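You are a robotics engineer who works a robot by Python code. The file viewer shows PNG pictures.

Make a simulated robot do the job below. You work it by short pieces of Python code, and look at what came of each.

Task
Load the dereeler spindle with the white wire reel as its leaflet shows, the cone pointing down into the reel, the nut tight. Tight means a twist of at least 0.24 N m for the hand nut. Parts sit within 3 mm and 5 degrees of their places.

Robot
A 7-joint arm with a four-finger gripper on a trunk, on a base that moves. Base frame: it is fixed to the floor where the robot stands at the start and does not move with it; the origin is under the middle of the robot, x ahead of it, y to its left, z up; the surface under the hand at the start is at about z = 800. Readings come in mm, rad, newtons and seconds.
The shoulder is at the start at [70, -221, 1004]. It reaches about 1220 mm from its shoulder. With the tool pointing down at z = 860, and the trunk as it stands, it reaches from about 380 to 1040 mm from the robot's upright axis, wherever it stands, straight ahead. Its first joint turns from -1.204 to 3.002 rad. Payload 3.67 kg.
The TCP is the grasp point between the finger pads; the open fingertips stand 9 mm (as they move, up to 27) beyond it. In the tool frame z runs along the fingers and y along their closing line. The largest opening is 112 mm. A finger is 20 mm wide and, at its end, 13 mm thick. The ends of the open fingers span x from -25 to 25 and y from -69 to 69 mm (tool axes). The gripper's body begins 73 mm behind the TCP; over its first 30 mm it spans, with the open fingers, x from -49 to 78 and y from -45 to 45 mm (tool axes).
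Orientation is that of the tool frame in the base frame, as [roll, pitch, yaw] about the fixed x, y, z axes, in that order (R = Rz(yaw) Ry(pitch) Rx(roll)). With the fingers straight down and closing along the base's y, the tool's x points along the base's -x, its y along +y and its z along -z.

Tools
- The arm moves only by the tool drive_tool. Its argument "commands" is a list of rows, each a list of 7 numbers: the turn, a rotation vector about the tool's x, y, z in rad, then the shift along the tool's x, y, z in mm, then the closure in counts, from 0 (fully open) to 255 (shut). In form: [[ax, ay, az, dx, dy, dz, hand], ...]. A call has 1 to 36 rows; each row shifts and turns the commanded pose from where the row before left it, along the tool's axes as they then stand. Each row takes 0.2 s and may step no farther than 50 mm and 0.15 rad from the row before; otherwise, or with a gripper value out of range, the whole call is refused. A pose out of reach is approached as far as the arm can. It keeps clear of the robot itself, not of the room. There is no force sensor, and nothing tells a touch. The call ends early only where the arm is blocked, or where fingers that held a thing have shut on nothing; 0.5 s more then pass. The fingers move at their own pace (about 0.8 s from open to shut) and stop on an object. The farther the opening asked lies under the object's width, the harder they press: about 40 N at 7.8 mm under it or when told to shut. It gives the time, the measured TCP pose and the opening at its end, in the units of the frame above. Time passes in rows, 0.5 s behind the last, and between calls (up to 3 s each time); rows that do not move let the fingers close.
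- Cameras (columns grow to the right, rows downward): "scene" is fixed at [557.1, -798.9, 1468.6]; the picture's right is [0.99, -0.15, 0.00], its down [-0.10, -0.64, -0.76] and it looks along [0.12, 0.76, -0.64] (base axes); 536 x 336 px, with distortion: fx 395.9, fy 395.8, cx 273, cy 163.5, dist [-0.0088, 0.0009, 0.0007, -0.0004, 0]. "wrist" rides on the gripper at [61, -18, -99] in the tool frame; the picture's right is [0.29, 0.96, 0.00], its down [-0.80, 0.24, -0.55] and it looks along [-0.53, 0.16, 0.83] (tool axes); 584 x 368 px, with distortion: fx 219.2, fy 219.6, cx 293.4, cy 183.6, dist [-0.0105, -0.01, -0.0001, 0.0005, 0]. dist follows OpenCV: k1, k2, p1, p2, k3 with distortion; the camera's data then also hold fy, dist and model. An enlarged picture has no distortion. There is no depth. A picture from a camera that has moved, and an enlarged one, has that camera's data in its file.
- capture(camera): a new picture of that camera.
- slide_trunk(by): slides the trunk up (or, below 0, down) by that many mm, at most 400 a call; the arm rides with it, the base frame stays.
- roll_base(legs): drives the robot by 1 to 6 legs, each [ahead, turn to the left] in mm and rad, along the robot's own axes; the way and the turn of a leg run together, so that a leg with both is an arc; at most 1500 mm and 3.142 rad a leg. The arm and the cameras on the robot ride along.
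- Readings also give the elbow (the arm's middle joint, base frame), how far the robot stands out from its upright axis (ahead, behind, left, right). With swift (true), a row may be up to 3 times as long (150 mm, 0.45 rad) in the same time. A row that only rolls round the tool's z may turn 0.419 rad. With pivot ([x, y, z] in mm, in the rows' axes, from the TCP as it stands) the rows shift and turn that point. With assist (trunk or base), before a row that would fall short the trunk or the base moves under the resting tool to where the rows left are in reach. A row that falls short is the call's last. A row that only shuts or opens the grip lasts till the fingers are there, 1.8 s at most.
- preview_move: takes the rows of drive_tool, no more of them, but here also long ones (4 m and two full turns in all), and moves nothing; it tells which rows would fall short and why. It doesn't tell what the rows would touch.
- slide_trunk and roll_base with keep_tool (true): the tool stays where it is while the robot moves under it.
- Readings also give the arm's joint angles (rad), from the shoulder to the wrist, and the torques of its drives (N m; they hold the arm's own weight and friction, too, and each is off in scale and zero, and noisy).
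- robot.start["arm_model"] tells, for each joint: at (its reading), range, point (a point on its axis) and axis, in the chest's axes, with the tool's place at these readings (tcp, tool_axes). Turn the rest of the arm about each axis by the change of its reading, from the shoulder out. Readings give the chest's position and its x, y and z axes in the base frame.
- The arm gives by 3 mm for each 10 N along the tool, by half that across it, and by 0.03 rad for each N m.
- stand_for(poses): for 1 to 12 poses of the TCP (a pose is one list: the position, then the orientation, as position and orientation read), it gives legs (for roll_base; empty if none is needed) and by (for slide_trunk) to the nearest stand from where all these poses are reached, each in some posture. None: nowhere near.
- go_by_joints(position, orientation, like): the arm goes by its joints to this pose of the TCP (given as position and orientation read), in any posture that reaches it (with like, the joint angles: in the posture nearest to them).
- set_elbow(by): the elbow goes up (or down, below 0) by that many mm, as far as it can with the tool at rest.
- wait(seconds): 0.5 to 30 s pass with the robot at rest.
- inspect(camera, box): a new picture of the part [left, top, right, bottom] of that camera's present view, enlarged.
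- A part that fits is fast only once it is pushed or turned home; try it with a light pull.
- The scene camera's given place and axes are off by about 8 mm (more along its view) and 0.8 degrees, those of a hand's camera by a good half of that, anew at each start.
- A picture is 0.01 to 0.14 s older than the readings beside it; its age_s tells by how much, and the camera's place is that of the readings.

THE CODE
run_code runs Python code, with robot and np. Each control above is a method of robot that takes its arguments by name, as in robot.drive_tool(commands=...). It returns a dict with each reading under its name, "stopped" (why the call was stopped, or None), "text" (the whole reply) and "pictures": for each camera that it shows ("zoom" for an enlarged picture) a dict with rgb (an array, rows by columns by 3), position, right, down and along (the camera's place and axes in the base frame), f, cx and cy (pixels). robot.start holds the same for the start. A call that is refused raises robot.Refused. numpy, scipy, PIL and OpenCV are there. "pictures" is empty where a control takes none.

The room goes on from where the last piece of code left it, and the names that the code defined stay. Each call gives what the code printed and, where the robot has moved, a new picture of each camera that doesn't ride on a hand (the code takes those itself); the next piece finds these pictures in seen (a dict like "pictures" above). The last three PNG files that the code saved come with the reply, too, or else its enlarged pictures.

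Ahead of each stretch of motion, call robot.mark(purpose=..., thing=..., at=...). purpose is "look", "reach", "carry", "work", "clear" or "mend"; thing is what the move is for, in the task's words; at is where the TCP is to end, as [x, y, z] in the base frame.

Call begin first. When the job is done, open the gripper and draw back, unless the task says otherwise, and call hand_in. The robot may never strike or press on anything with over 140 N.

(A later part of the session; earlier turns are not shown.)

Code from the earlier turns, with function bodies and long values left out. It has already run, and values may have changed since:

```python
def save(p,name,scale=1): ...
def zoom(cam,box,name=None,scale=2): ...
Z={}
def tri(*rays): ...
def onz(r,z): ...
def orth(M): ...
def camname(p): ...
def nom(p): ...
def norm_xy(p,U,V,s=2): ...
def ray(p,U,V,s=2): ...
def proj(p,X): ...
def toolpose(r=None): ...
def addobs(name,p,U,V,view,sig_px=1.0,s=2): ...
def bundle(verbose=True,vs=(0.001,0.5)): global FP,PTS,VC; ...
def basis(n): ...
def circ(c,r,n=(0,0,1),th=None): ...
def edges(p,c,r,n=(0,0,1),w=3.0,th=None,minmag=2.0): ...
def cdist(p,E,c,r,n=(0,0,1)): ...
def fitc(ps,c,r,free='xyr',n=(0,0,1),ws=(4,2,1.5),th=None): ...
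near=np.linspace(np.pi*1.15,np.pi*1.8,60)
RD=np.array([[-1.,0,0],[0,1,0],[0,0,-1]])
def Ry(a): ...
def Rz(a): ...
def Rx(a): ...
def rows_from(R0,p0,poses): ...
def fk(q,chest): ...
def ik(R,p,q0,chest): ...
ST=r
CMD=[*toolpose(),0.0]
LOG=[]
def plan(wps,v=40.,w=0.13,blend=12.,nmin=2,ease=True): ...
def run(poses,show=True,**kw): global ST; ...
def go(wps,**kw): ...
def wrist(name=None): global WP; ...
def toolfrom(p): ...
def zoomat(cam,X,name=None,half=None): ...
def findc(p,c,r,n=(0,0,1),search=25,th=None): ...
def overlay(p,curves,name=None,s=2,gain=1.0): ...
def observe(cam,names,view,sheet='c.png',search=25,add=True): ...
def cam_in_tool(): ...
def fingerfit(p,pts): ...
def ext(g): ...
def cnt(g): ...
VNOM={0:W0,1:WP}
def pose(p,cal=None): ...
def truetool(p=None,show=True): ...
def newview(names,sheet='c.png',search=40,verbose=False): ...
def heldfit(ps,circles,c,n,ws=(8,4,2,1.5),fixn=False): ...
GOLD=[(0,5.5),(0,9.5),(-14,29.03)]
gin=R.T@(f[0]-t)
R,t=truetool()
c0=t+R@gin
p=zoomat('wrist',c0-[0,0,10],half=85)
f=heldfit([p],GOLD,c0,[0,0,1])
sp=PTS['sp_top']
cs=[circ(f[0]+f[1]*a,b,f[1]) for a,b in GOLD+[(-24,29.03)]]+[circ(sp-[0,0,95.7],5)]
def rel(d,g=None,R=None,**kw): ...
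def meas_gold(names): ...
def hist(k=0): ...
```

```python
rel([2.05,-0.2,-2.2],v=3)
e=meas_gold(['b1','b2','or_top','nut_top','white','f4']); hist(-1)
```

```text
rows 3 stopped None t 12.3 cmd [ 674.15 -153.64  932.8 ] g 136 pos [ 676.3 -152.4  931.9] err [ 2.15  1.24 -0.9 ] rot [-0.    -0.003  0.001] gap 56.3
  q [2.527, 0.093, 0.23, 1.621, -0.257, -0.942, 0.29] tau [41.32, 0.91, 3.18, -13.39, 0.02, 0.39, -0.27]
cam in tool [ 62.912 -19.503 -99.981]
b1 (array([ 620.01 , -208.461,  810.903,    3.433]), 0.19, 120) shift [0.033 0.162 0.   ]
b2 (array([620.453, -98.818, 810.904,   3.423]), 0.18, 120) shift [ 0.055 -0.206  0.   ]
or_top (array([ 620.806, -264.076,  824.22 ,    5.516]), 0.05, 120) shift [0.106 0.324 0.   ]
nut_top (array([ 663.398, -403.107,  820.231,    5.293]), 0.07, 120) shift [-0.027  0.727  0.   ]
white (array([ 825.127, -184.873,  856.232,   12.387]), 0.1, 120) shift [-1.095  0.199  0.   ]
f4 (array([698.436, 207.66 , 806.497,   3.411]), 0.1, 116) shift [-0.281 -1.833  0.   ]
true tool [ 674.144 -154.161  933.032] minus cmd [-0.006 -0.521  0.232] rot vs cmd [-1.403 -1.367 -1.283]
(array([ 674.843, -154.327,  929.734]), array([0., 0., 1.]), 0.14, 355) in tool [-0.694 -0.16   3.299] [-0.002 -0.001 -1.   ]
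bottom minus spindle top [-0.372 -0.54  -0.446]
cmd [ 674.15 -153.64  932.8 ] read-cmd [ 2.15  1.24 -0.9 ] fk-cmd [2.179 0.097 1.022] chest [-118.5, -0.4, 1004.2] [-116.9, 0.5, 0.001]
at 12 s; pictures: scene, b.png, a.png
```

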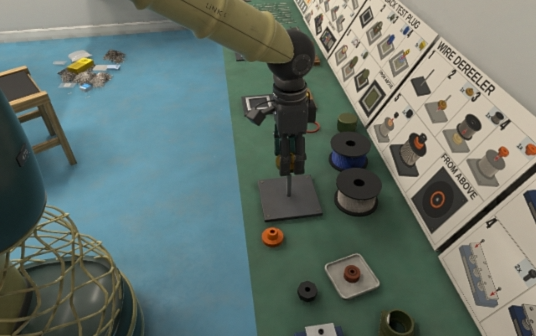

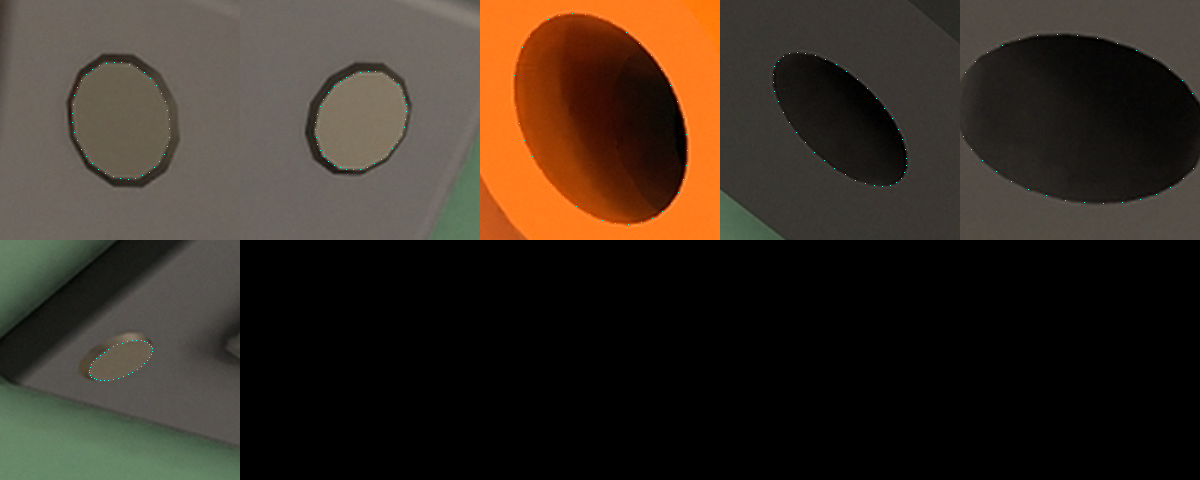

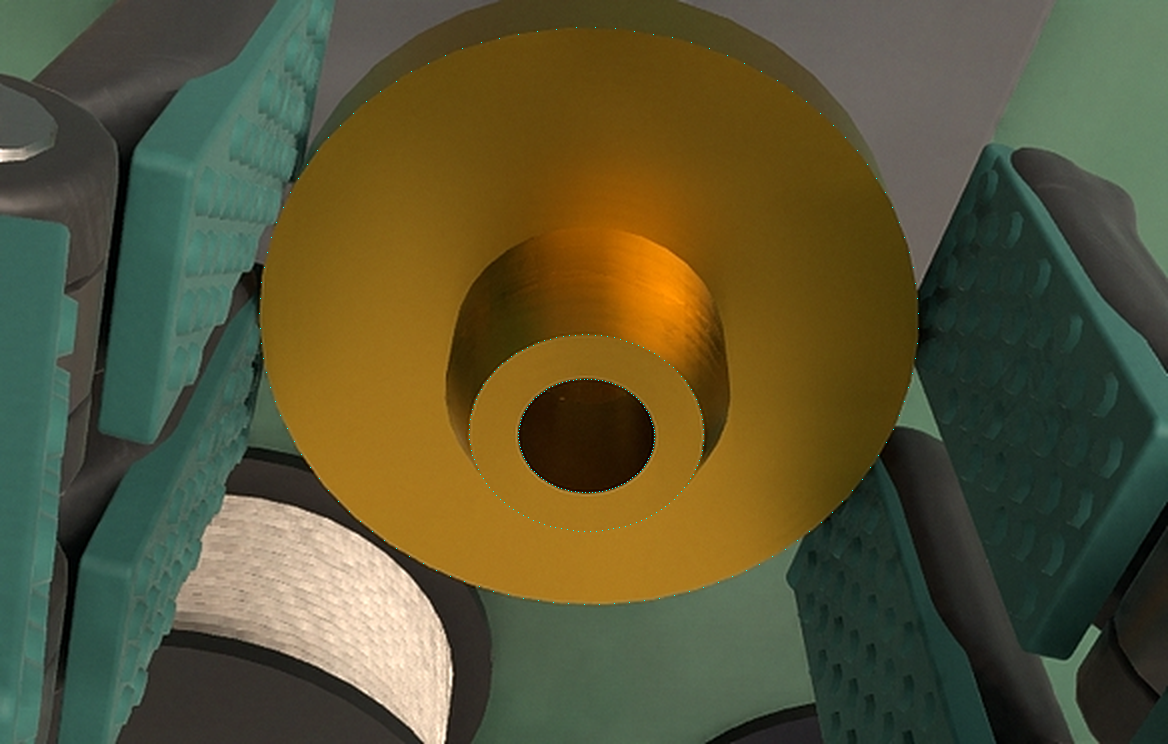

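```python
p=CMD[1]+[0.3,0.4,0]
run([(RD,p-[0,0,d],136) for d in (0.7,2,4,6,8)])
e=meas_gold(['b1','b2','or_top','nut_top','white','f4']); hist(-1)
```

```text
rows 5 stopped None t 13.6 cmd [ 674.45 -153.24  924.8 ] g 136 pos [ 676.7 -152.   925.1] err [2.25 1.24 0.3 ] rot [-0.    -0.005  0.001] gap 56.3
  q [2.517, 0.089, 0.229, 1.623, -0.257, -0.93, 0.291] tau [40.9, 1.4, 3.06, -12.99, 0.03, 0.3, -0.29]
cam in tool [  61.011  -18.204 -100.099]
b1 (array([ 621.53 , -208.503,  810.837,    3.461]), 0.2, 120) shift [1.514 0.075 0.   ]
b2 (array([621.781, -98.296, 810.838,   3.439]), 0.19, 120) shift [1.355 0.285 0.   ]
or_top (array([ 622.311, -264.53 ,  824.15 ,    5.555]), 0.05, 120) shift [ 1.541 -0.177  0.   ]
nut_top (array([ 665.425, -404.785,  820.136,    5.346]), 0.07, 120) shift [ 1.913 -1.033  0.   ]
white (array([ 828.246, -184.522,  856.114,   12.506]), 0.12, 119) shift [1.997 0.458 0.   ]
f4 (array([699.521, 208.95 , 806.425,   3.413]), 0.09, 115) shift [ 0.815 -0.579  0.   ]
true tool [ 675.344 -152.919  925.229] minus cmd [0.894 0.321 0.429] rot vs cmd [-2.029 -1.526 -1.131]
(array([ 676.021, -153.106,  921.943]), array([0.   , 0.001, 1.   ]), 0.14, 358) in tool [-0.673 -0.18   3.287] [-0.002 -0.001 -1.   ]
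bottom minus spindle top [ 0.602  0.576 -8.349]
cmd [ 674.45 -153.24  924.8 ] read-cmd [2.25 1.24 0.3 ] fk-cmd [2.609 1.306 0.734] chest [-118.5, -0.4, 1004.2] [-116.9, 0.5, 0.001]
at 14 s; pictures: scene, b.png, a.png
```

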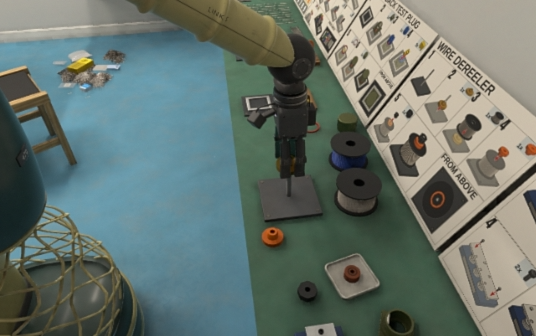

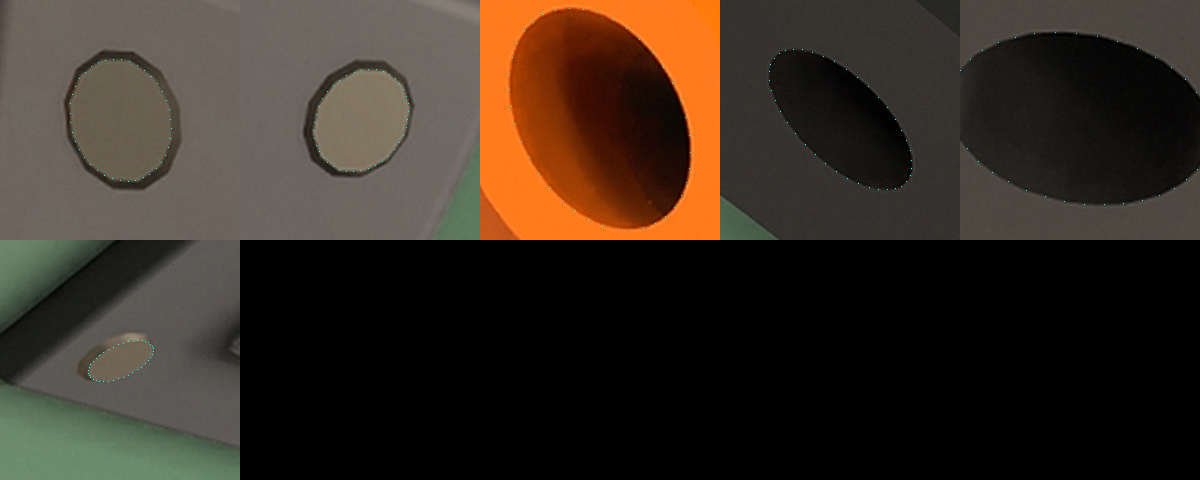

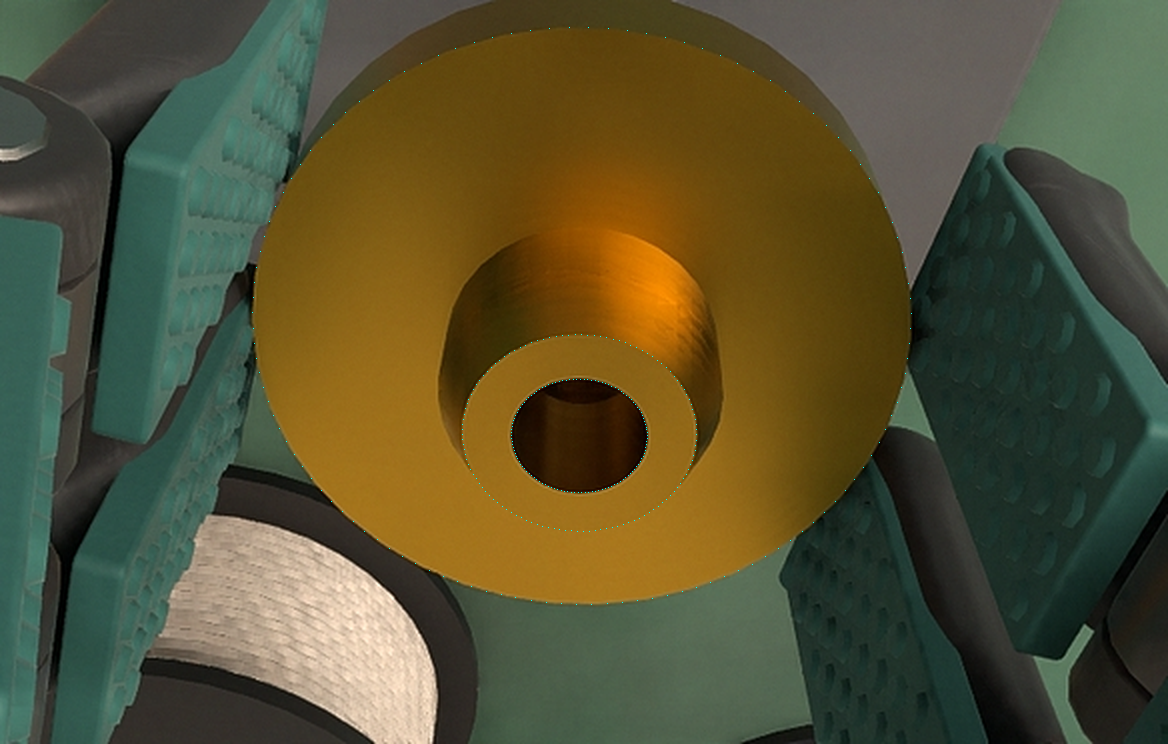

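```python
go([(RD,[674.1,-153.6,837.2],136)],v=14)
wrist('c.png')
R,t=truetool(); c0=t+R@gin
p=zoomat('wrist',c0-[0,0,10],half=85)
f=heldfit([p],GOLD[1:],c0,[0,0,1]); print(f,'in tool',R.T@(f[0]-t),R.T@f[1])
zoomat('scene',c0,'a.png');
```

```text
rows 8 stopped None t 15.5 cmd [ 674.1 -153.6  837.2] g 136 pos [ 675.5 -152.9  836.7] err [ 1.4  0.7 -0.5] rot [-0.002 -0.005  0.001] gap 55.8
  q [2.417, 0.077, 0.213, 1.662, -0.284, -0.792, 0.312] tau [42.26, 0.89, 4.33, -10.2, 0.35, -0.1, -0.27]
cam in tool [  61.811  -18.523 -100.181]
true tool [ 674.432 -153.379  837.287] minus cmd [0.332 0.221 0.087] rot vs cmd [-1.807 -0.325  0.002]
(array([ 675.065, -153.425,  835.154]), array([0.014, 0.007, 1.   ]), 0.14, 215) in tool [-0.632 -0.042  2.133] [-0.014  0.005 -1.   ]
at 15 s; pictures: scene, c.png, a.png
```

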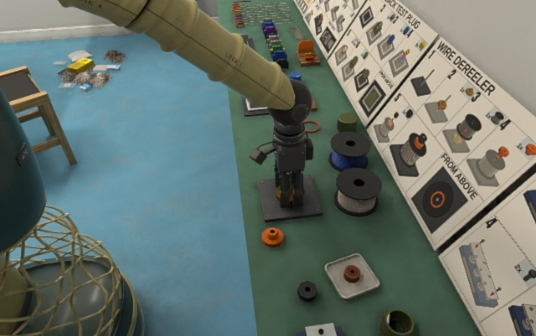

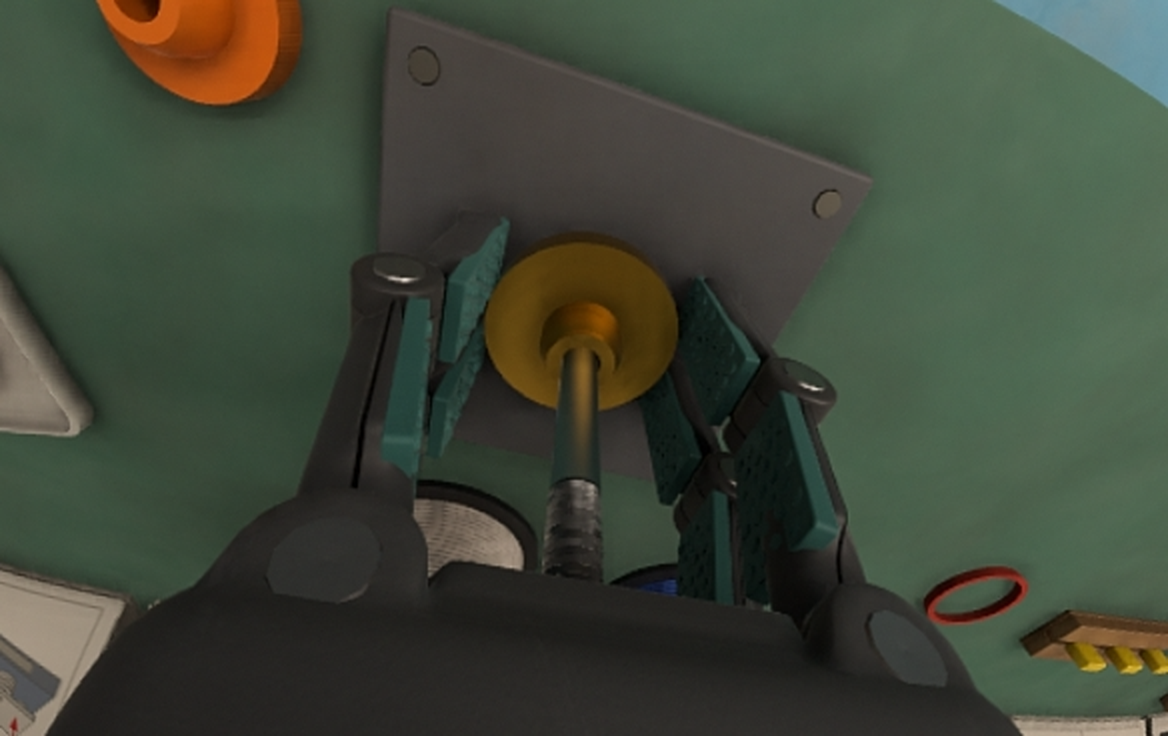

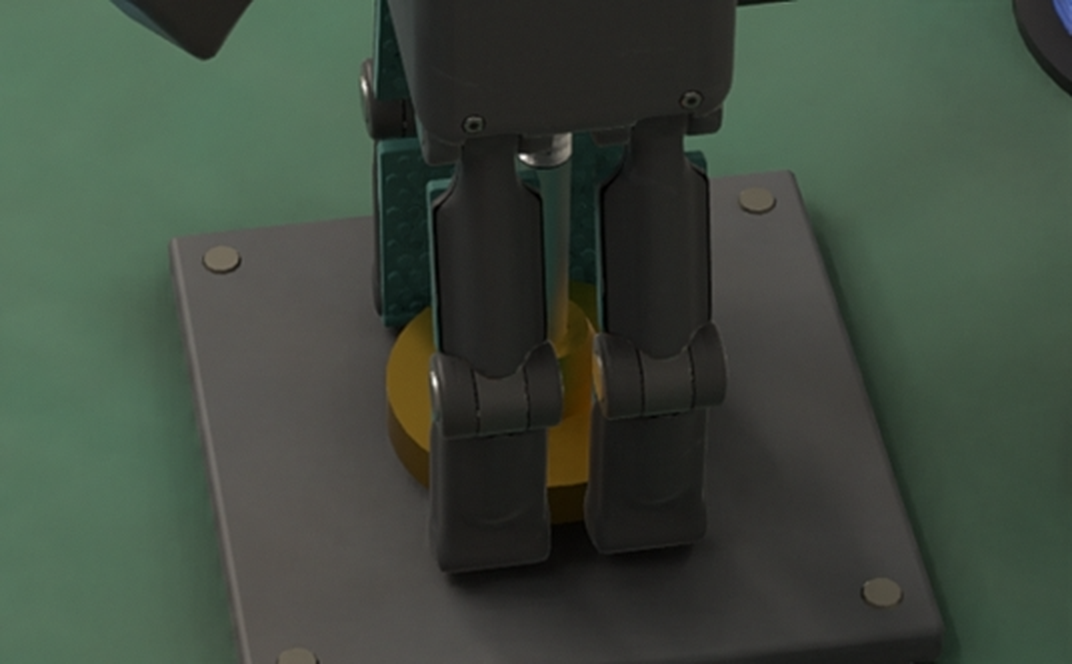

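```python
wh=PTS['white']; print(wh)
robot.mark(purpose='clear',thing='gold lower seat',at=[674,-154,885])
P=[(RD,CMD[1].copy(),cnt(70))]; run(P,show=False)
robot.mark(purpose='reach',thing='white wire reel',at=[float(wh[0]),float(wh[1]),856])
tx,ty=wh[0]-0.4,wh[1]
go([(RD,[676,-153.6,895],10),(RD,[760,-165,900],0),(RD,[tx,ty,895],0),(RD,[tx,ty,855.5],0)],v=30,blend=10)
wrist('a.png'); zoomat('scene',wh,'c.png',half=70)
sp=PTS['sp_top']; p=zoomat('scene',sp-[0,0,60]); f=heldfit([p],[(0,9.5),(-14,29.03),(-24,29.03,near)],[sp[0],sp[1],834],[0,0,1],ws=(3,2,1.5)); print(f,sp)
print(fitc([p],[sp[0],sp[1],820],29.03,'xz'))
save(p,'b.png',2)
```

```text
[ 826.403 -184.777  856.249]
rows 10 stopped None t 18.6 cmd [ 826.003 -184.777  855.5  ] g 0 pos [ 827.  -183.8  855. ] err [ 0.997  0.977 -0.5  ] rot [ 0.002 -0.005  0.003] gap 112.2
  q [2.189, 0.089, 0.229, 1.15, -0.271, -1.068, 0.194] tau [50.02, 0.12, 2.83, -13.32, 0.04, 0.36, -0.31]
cam in tool [ 61.251 -17.982 -99.436]
(array([ 675.206, -153.261,  834.032]), array([ 0.001, -0.   ,  1.   ]), 0.08, 259) [ 675.41  -153.699  906.292]
(array([ 675.097, -153.699,  820.473,   29.03 ]), 0.06, 114)
at 19 s; pictures: scene, a.png, c.png, b.png
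```

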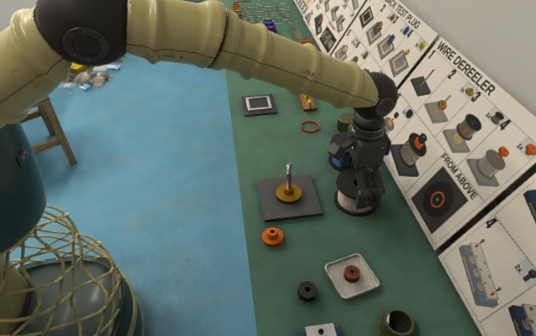

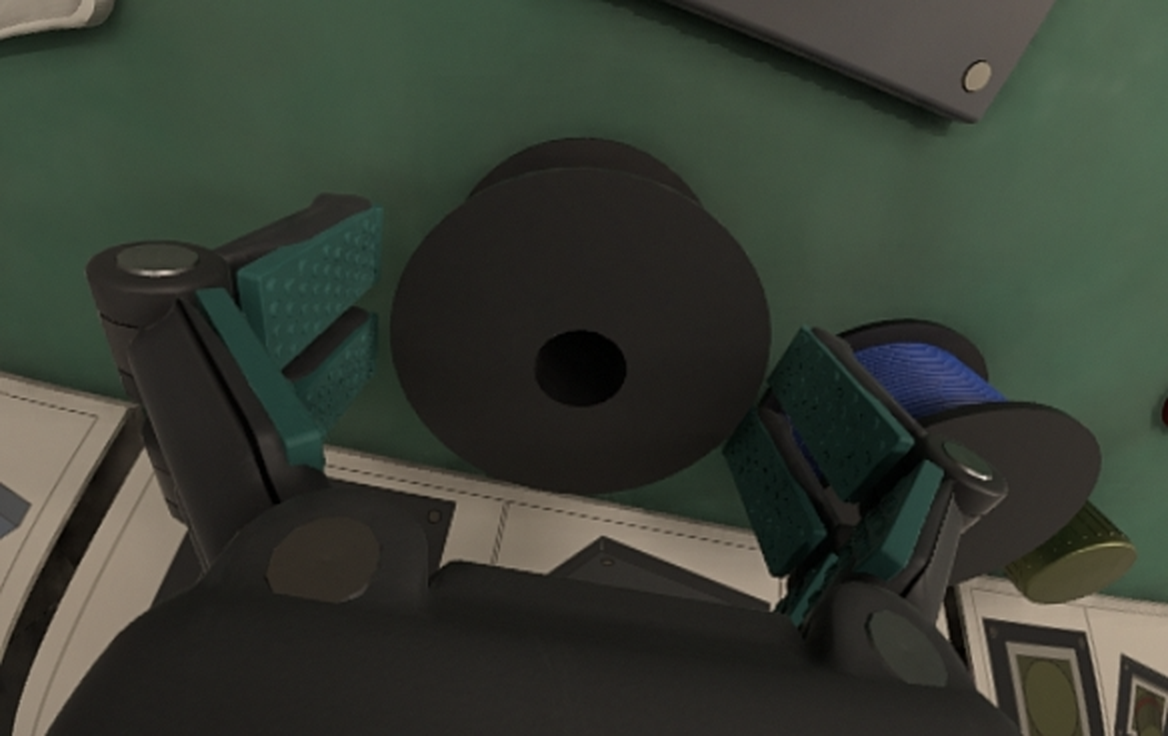

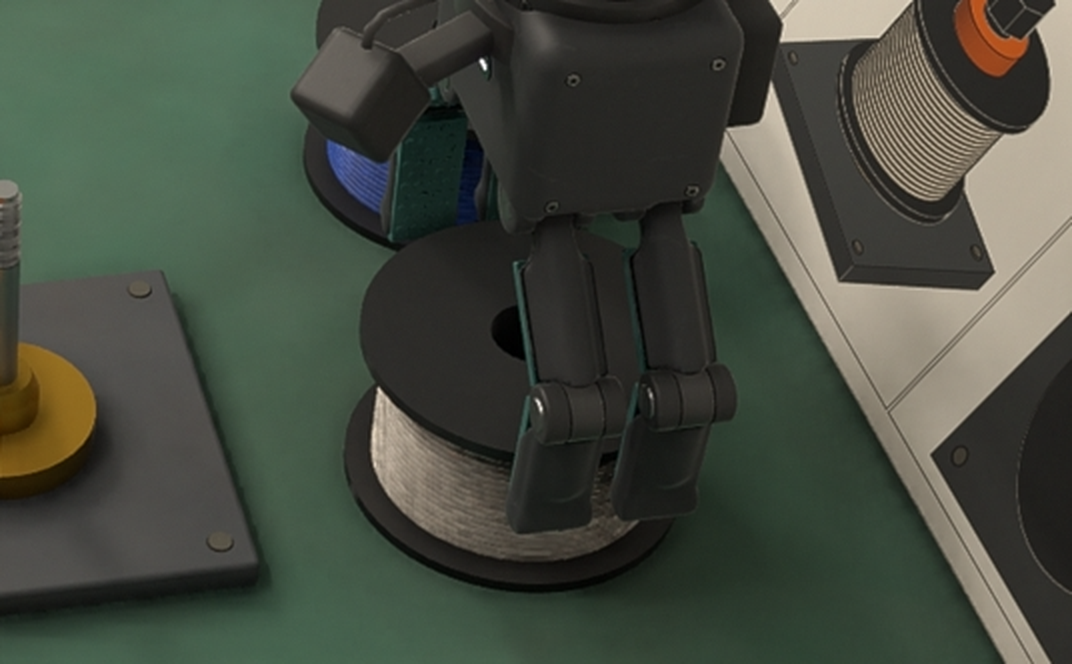

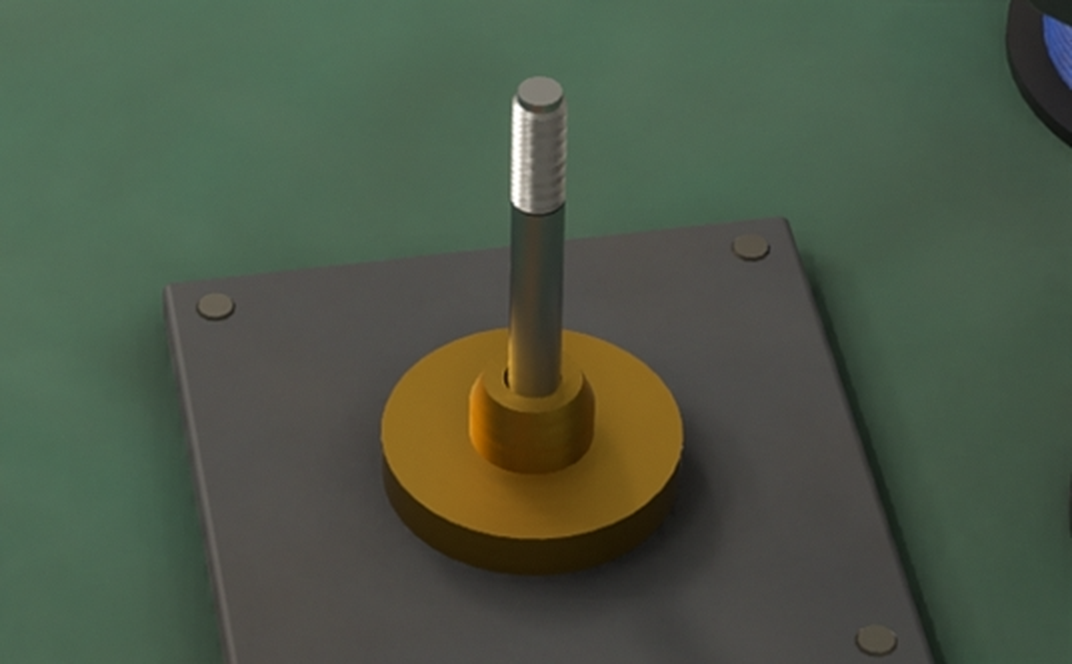

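```python
REEL=[(0,12.42),(0,50.05)]
def meas_reel(c0):
    R,t=truetool(); p=zoomat('wrist',c0-[0,0,12],half=150)
    f=heldfit([p],REEL,c0,[0,0,1],ws=(6,3,2,1.5)); print(f,'in tool',R.T@(f[0]-t),R.T@f[1]); overlay(p,[circ(f[0]+f[1]*a,b,f[1]) for a,b in REEL+[(-56,50.05)]],'a.png',gain=1.5); return f,R.T@(f[0]-t)
f,rin=meas_reel(wh)
run([(RD,CMD[1].copy(),cnt(91))])
robot.mark(purpose='carry',thing='white wire reel onto the spindle',at=[float(sp[0]),float(sp[1]),876])
g=cnt(91)
go([(RD,[tx,ty,900],g),(RD,[790,-177,978],g),(RD,[674.8,-153.6,972],g)],v=30)
wrist('b.png'); R,t=truetool(); f,rin=meas_reel(t+R@rin); print(f[0]-56*f[1]-sp)
```

```text
true tool [ 826.612 -183.99   854.871] minus cmd [ 0.608  0.787 -0.629] rot vs cmd [-0.276 -1.235  0.612]
(array([ 827.275, -184.134,  855.92 ]), array([0.002, 0.001, 1.   ]), 0.15, 230) in tool [-0.665 -0.145 -1.048] [-0.003  0.001 -1.   ]
rows 1 stopped None t 19.4 cmd [ 826.003 -184.777  855.5  ] g 47 pos [ 827.4 -183.4  854.8] err [ 1.397  1.377 -0.7  ] rot [ 0.002 -0.005  0.003] gap 98.5
  q [2.187, 0.089, 0.229, 1.148, -0.271, -1.068, 0.194] tau [49.88, -0.36, 3.13, -12.72, 0.04, -0.34, -0.27]
rows 10 stopped None t 21.9 cmd [ 674.8 -153.6  972. ] g 47 pos [ 678.5 -152.3  971.4] err [ 3.7  1.3 -0.6] rot [ 0.002 -0.003  0.001] gap 98.5
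  q [2.56, 0.098, 0.241, 1.588, -0.25, -1.011, 0.284] tau [41.53, 2.04, 3.92, -15.37, 0.24, 0.23, -0.25]
cam in tool [  61.81   -18.603 -100.616]
true tool [ 677.773 -152.877  972.629] minus cmd [2.973 0.723 0.629] rot vs cmd [ 0.983 -1.819  0.418]
true tool [ 677.773 -152.877  972.629] minus cmd [2.973 0.723 0.629] rot vs cmd [ 0.983 -1.819  0.418]
(array([ 677.879, -153.072,  973.933]), array([0.001, 0.   , 1.   ]), 0.17, 233) in tool [-0.108 -0.194 -1.304] [-0.003  0.001 -1.   ]
[ 2.404  0.613 11.641]
at 22 s; pictures: scene, b.png, a.png
```

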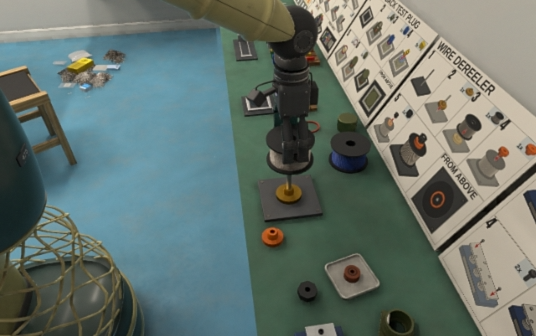

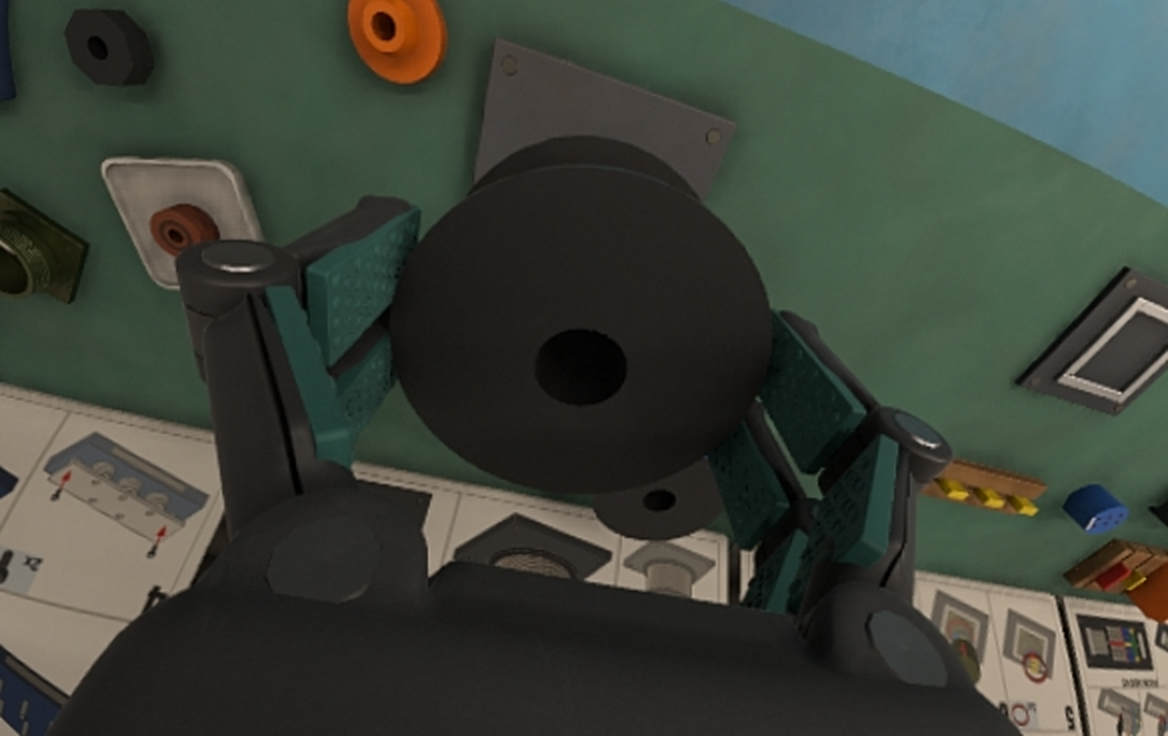

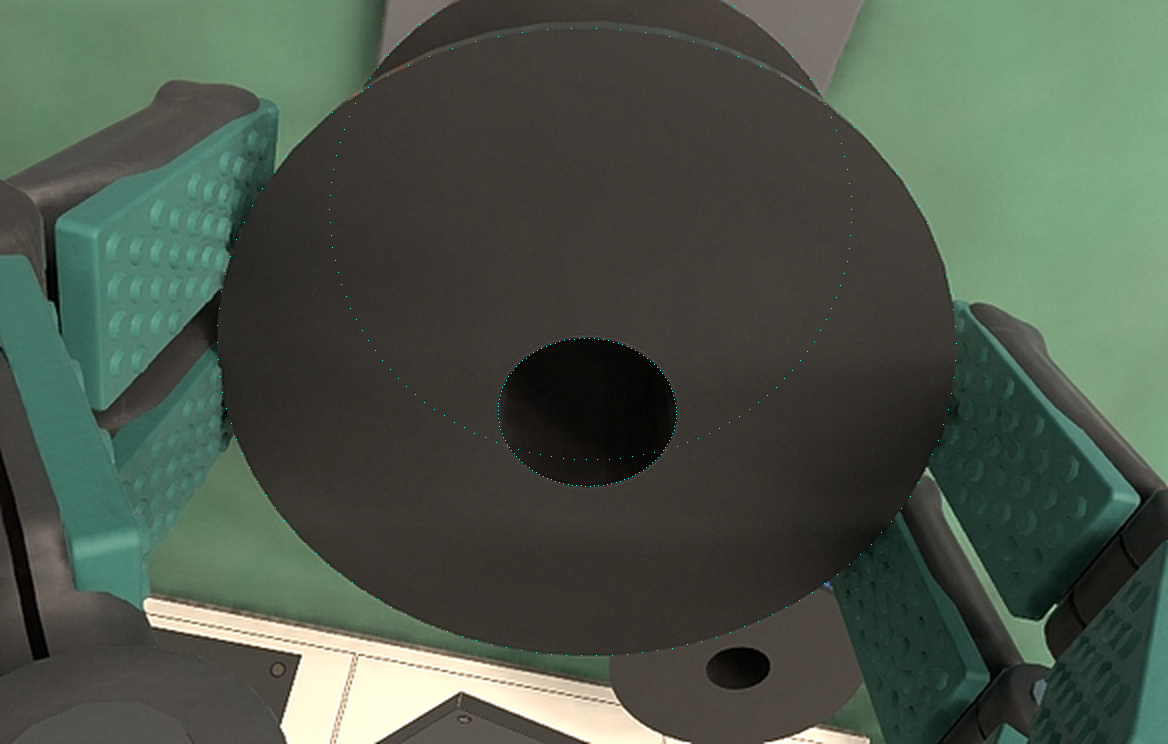

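```python
newview(['b1','b2','or_top','nut_top','blue','f1','f4'],None,search=30)
zs=[965,950,930,912,898,890,884,879,876,874.3]
run([(RD,np.array([674.6,-153.6,z]),g) for z in zs])
wrist('b.png'); R,t=truetool(); f,rin=meas_reel(t+R@rin); print(f[0]-PTS['sp_top'])
zoomat('scene',sp-[0,0,50],'c.png',half=55);
```

```text
b1 (array([ 621.57 , -207.964,  810.988,    3.44 ]), 0.17, 120) shift [1.284 0.536 0.   ]
b2 (array([621.87 , -97.916, 810.988,   3.44 ]), 0.15, 120) shift [1.251 0.619 0.   ]
or_top (array([ 622.404, -263.646,  824.325,    5.53 ]), 0.04, 120) shift [1.34  0.617 0.   ]
nut_top (array([ 665.292, -402.817,  820.331,    5.296]), 0.06, 120) shift [1.422 0.761 0.   ]
blue (array([852.385, -43.327, 856.094,  12.484]), 0.07, 120) shift [1.543 0.9   0.   ]
f1 (array([615.607, 210.942, 806.563,   3.444]), 0.1, 120) shift [1.01  1.179 0.   ]
f4 (array([699.805, 210.782, 806.557,   3.438]), 0.08, 116) shift [1.131 1.285 0.   ]
true tool [ 676.836 -153.259  972.544] minus cmd [2.036 0.341 0.544] rot vs cmd [ 0.077 -0.98  -0.169]
rows 10 stopped None t 24.1 cmd [ 674.6 -153.6  874.3] g 47 pos [ 675.8 -151.6  875.7] err [1.2 2.  1.4] rot [ 0.002 -0.003  0.003] gap 98.5
  q [2.463, 0.087, 0.223, 1.648, -0.274, -0.852, 0.302] tau [43.69, 1.24, 3.04, -13.71, 0.03, 0.39, -0.29]
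cam in tool [ 61.256 -19.983 -98.916]
true tool [ 675.539 -153.804  875.123] minus cmd [ 0.939 -0.204  0.823] rot vs cmd [-0.891 -0.643  1.371]
true tool [ 675.539 -153.804  875.123] minus cmd [ 0.939 -0.204  0.823] rot vs cmd [-0.891 -0.643  1.371]
(array([ 675.63 , -154.029,  876.424]), array([0.001, 0.002, 1.   ]), 0.16, 220) in tool [-0.091 -0.225 -1.301] [-0.002  0.001 -1.   ]
[  0.046  -0.405 -29.897]
at 24 s; pictures: scene, b.png, a.png, c.png
```

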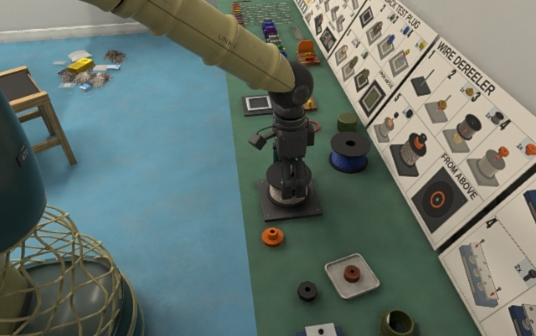

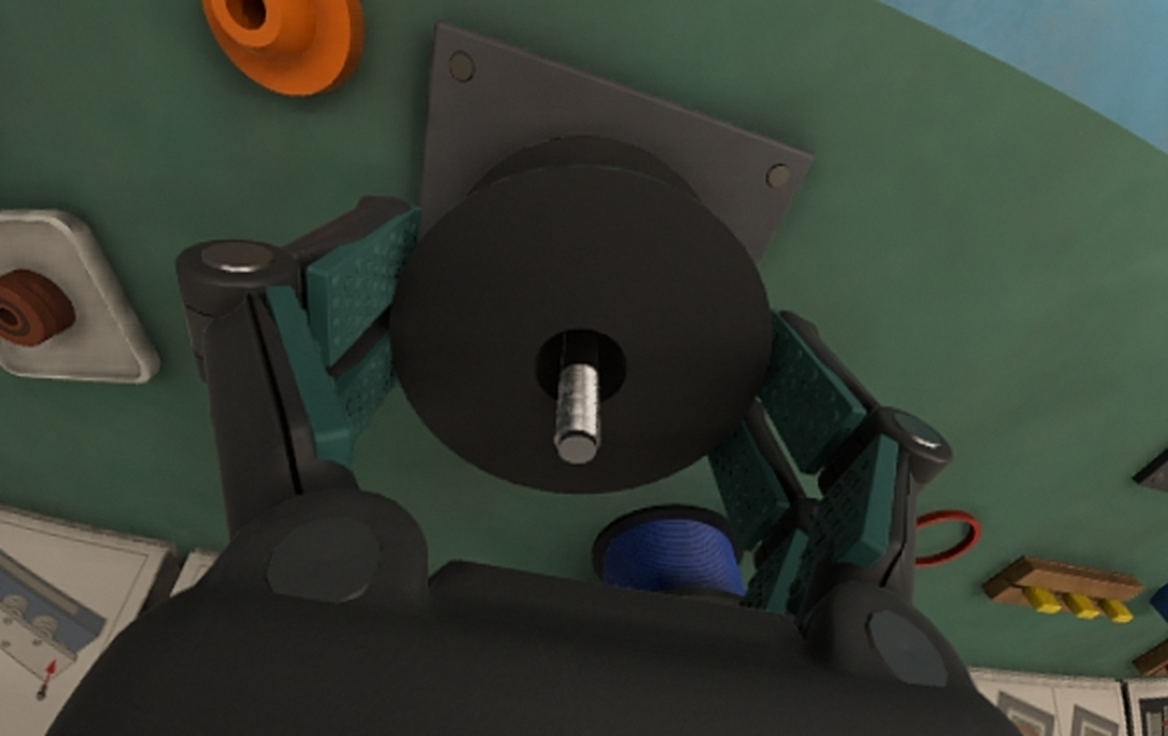

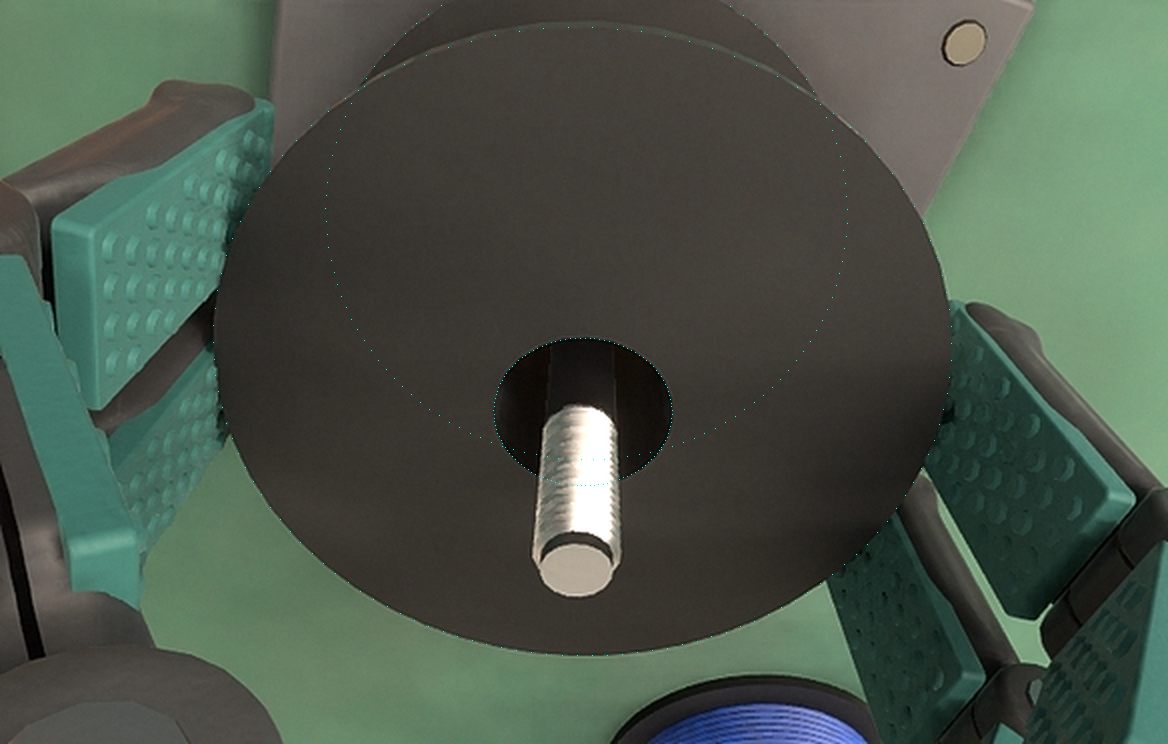

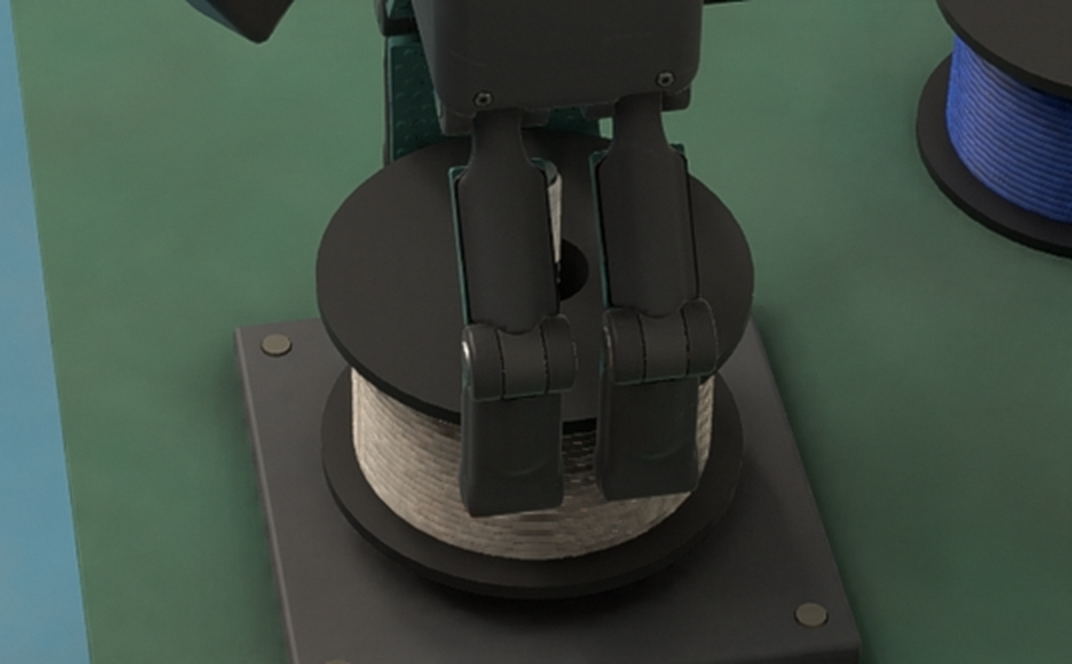

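```python
newview(['b1','b2','sp_top'],None,search=30); print(PTS['sp_top'],PTS['or_top'])
oc=PTS['or_top'].copy(); TZ=oc[2]-24.0
def tilt(deg): return Ry(-np.radians(deg))@RD
R1=tilt(84); A=np.array([oc[0]+11,oc[1],TZ+1.5]); G1=A-R1@np.array([25,0,26.4]); print('grasp',G1)
robot.mark(purpose='clear',thing='white wire reel',at=[670,-154,922])
run([(RD,CMD[1].copy(),0)],show=False)
robot.mark(purpose='reach',thing='orange cone',at=[float(v) for v in G1])
P=plan([(RD,[672,-153.6,922],0),(tilt(25),[618,-212,928],20),(tilt(70),[596,-264.3,875],cnt(62)),(R1,G1+[-5,0,16],cnt(60))],v=30,w=0.14,blend=10)
print(robot.preview_move(commands=rows_from(CMD[0],CMD[1],P))['text'])
run(P); wrist('a.png'); zoomat('scene',G1+[-20,0,0],'c.png',half=70);
```

```text
b1 (array([ 621.02 , -209.202,  811.025,    3.448]), 0.28, 120) shift [ 0.534 -0.76   0.   ]
b2 (array([621.159, -99.197, 811.026,   3.432]), 0.24, 120) shift [ 0.382 -0.714  0.   ]
sp_top (array([ 676.126, -154.137,  906.321,    3.987]), 0.2, 119) shift [ 0.543 -0.514  0.   ]
true tool [ 675.195 -153.309  875.01 ] minus cmd [0.595 0.291 0.71 ] rot vs cmd [ 0.129 -0.205  0.266]
[ 675.678 -153.711  906.326] [ 621.393 -264.315  824.322]
grasp [ 608.751 -264.315  829.444]
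every row is in reach
rows 14 stopped None t 28.0 cmd [ 603.751 -264.315  845.444] g 117 pos [ 605.6 -263.5  843.9] err [ 1.849  0.815 -1.544] rot [0.002 0.003 0.002] gap 62.3
  q [2.34, -0.11, -0.164, 2.346, -0.059, 1.466, 0.197] tau [35.13, 2.21, -4.4, -2.47, 0.55, 2.2, -0.32]
cam in tool [  60.821  -19.374 -100.377]
at 28 s; pictures: scene, a.png, c.png
```

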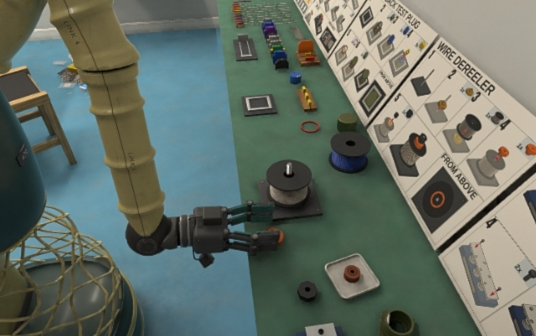

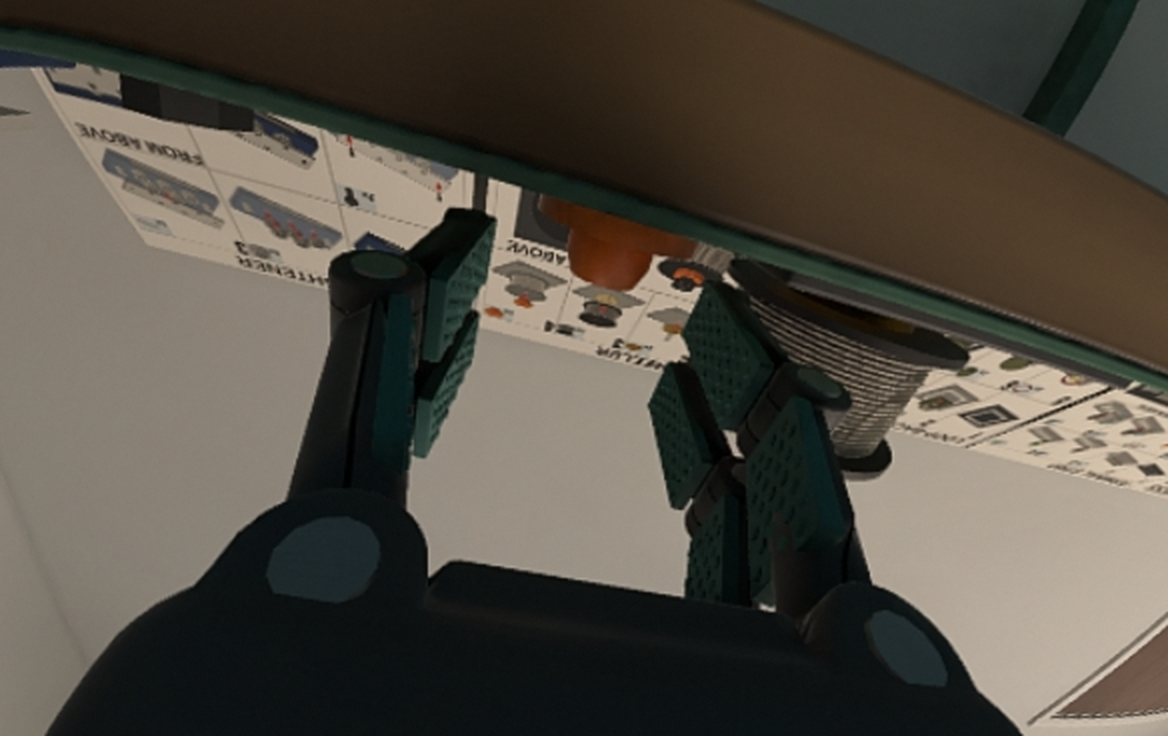

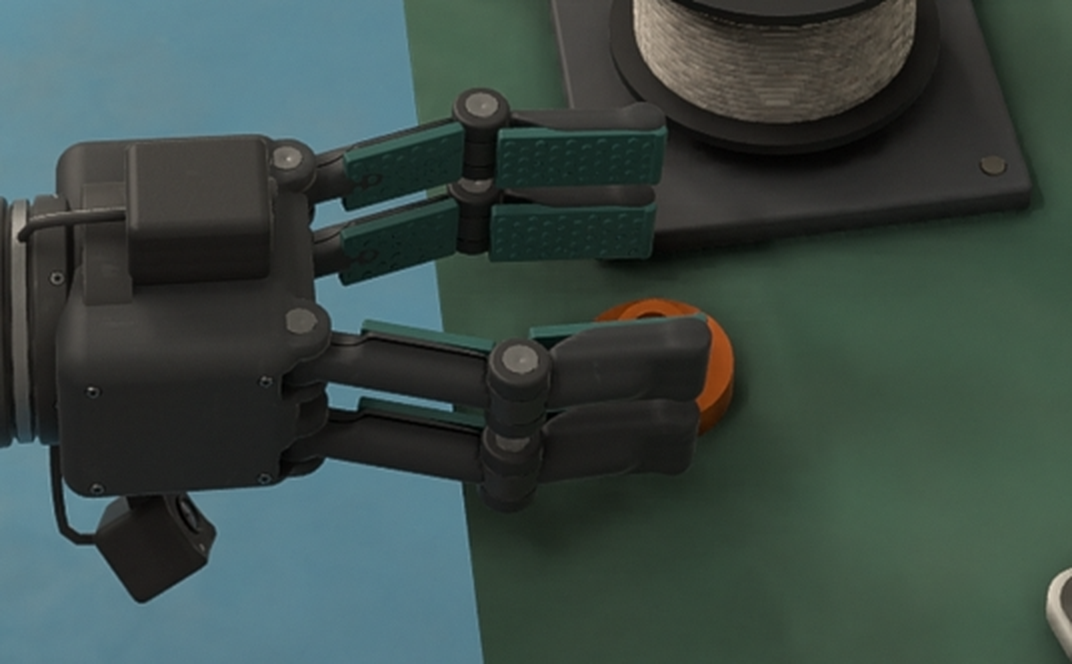

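```python
R,t=truetool(); hist(-1)
def conecurves(c,n):  # c: centre of the flat face, n toward the tip
    c=np.array(c,float); n=np.array(n,float)
    return [circ(c+n*a,b,n) for a,b in ((0,22.05),(10,22.05),(10,12),(24,9.5),(0,5.5))]
p=zoomat('wrist',oc-[0,0,8]); overlay(p,conecurves(oc-[0,0,24],[0,0,1]),'a.png',gain=2.0)
nx=np.linspace(np.pi*0.6,np.pi*1.4,60)
print(heldfit([p],[(0,9.5,nx),(-14,22.05,nx)],oc,[0,0,1],ws=(10,5,3,2),fixn=True),oc)
def fingcurves(R,t,gap):
    out=[]
    for sd in (-1,1):
        for a,b in ((25,5),(-5,-25)):
            e=ext(gap); K=np.array([[a,sd*gap/2,e-38],[a,sd*gap/2,e],[b,sd*gap/2,e],[b,sd*gap/2,e-38]])
            out+=[t+np.linspace(K[i],K[i+1],25)@R.T for i in range(3)]
    return out
p=zoomat('scene',G1); overlay(p,fingcurves(R,t,62.3),'b.png',gain=1.5);
```

```text
true tool [ 604.469 -264.703  844.582] minus cmd [ 0.718 -0.387 -0.862] rot vs cmd [2.218 1.365 2.939]
cmd [ 603.751 -264.315  845.444] read-cmd [ 1.849  0.815 -1.544] fk-cmd [ 0.293  1.141 -1.512] chest [-119.2, 0.2, 1004.7] [-117.0, 0.5, 0.001]
(array([ 622.066, -264.149,  824.369]), array([-0., -0.,  1.]), 0.13, 119) [ 621.393 -264.315  824.322]
at 28 s; pictures: a.png, b.png
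```

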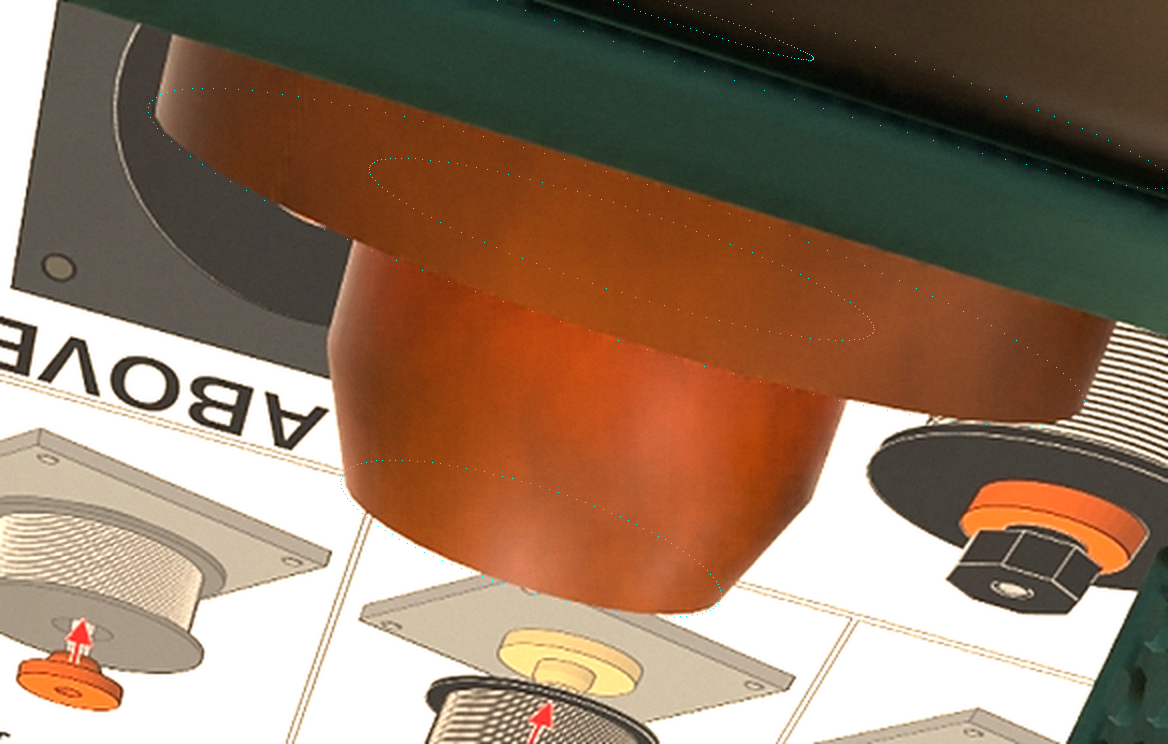

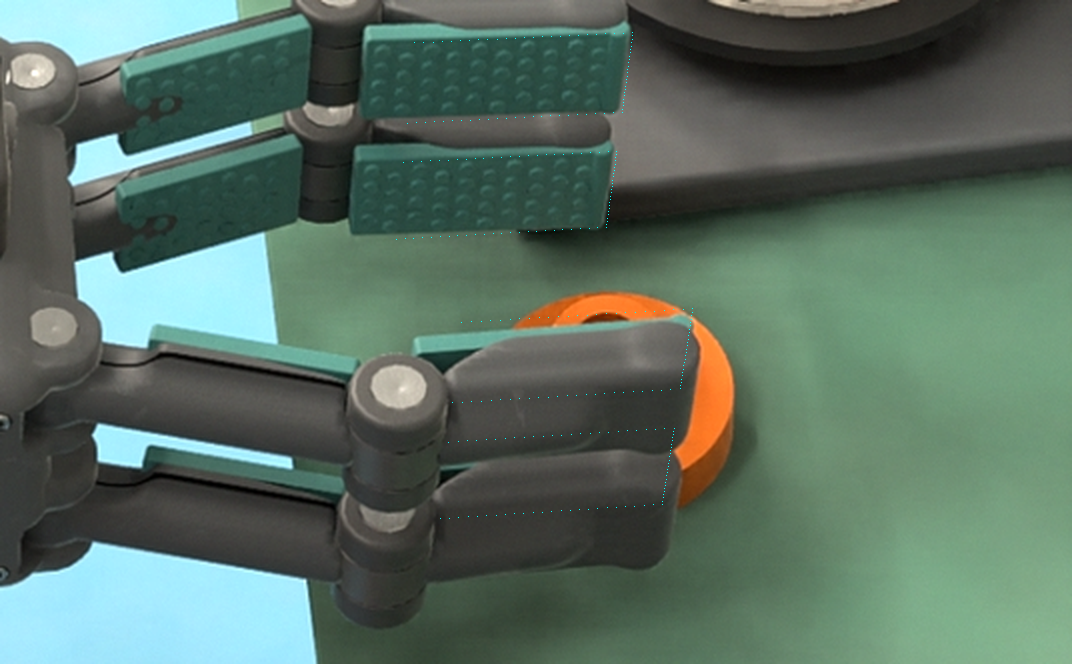

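```python
print('plate corner',onz(ray(Z['orange'],422,178),810.2))
def cnt(g): return int(round(255*(1-g/112)))
T=G1+[0,0,0.4]
P=[(R1,T+d,cnt(54)) for d in (np.array([-3.5,0,12]),np.array([-1.5,0,6]),np.array([-.3,0,2]),np.zeros(3))]
P+=[(R1,T,cnt(54)),(R1,T,cnt(37))]
run(P); wrist('a.png'); R,t=truetool()
p=zoomat('scene',G1); overlay(p,conecurves(oc-[0,0,24],[0,0,1]),'b.png',gain=1.5);
```

```text
plate corner [ 611.488 -218.7    810.2  ]
rows 6 stopped None t 29.9 cmd [ 608.751 -264.315  829.844] g 171 pos [ 610.8 -264.   829.4] err [ 2.049  0.315 -0.444] rot [0.002 0.002 0.002] gap 42.3
  q [2.304, -0.106, -0.161, 2.323, -0.051, 1.482, 0.192] tau [34.01, 2.21, -4.58, -1.78, 0.31, 2.08, -0.25]
cam in tool [  61.118  -17.372 -101.296]
true tool [ 608.744 -263.294  829.866] minus cmd [-0.007  1.022  0.022] rot vs cmd [2.44  0.603 2.182]
at 30 s; pictures: scene, a.png, b.png
```

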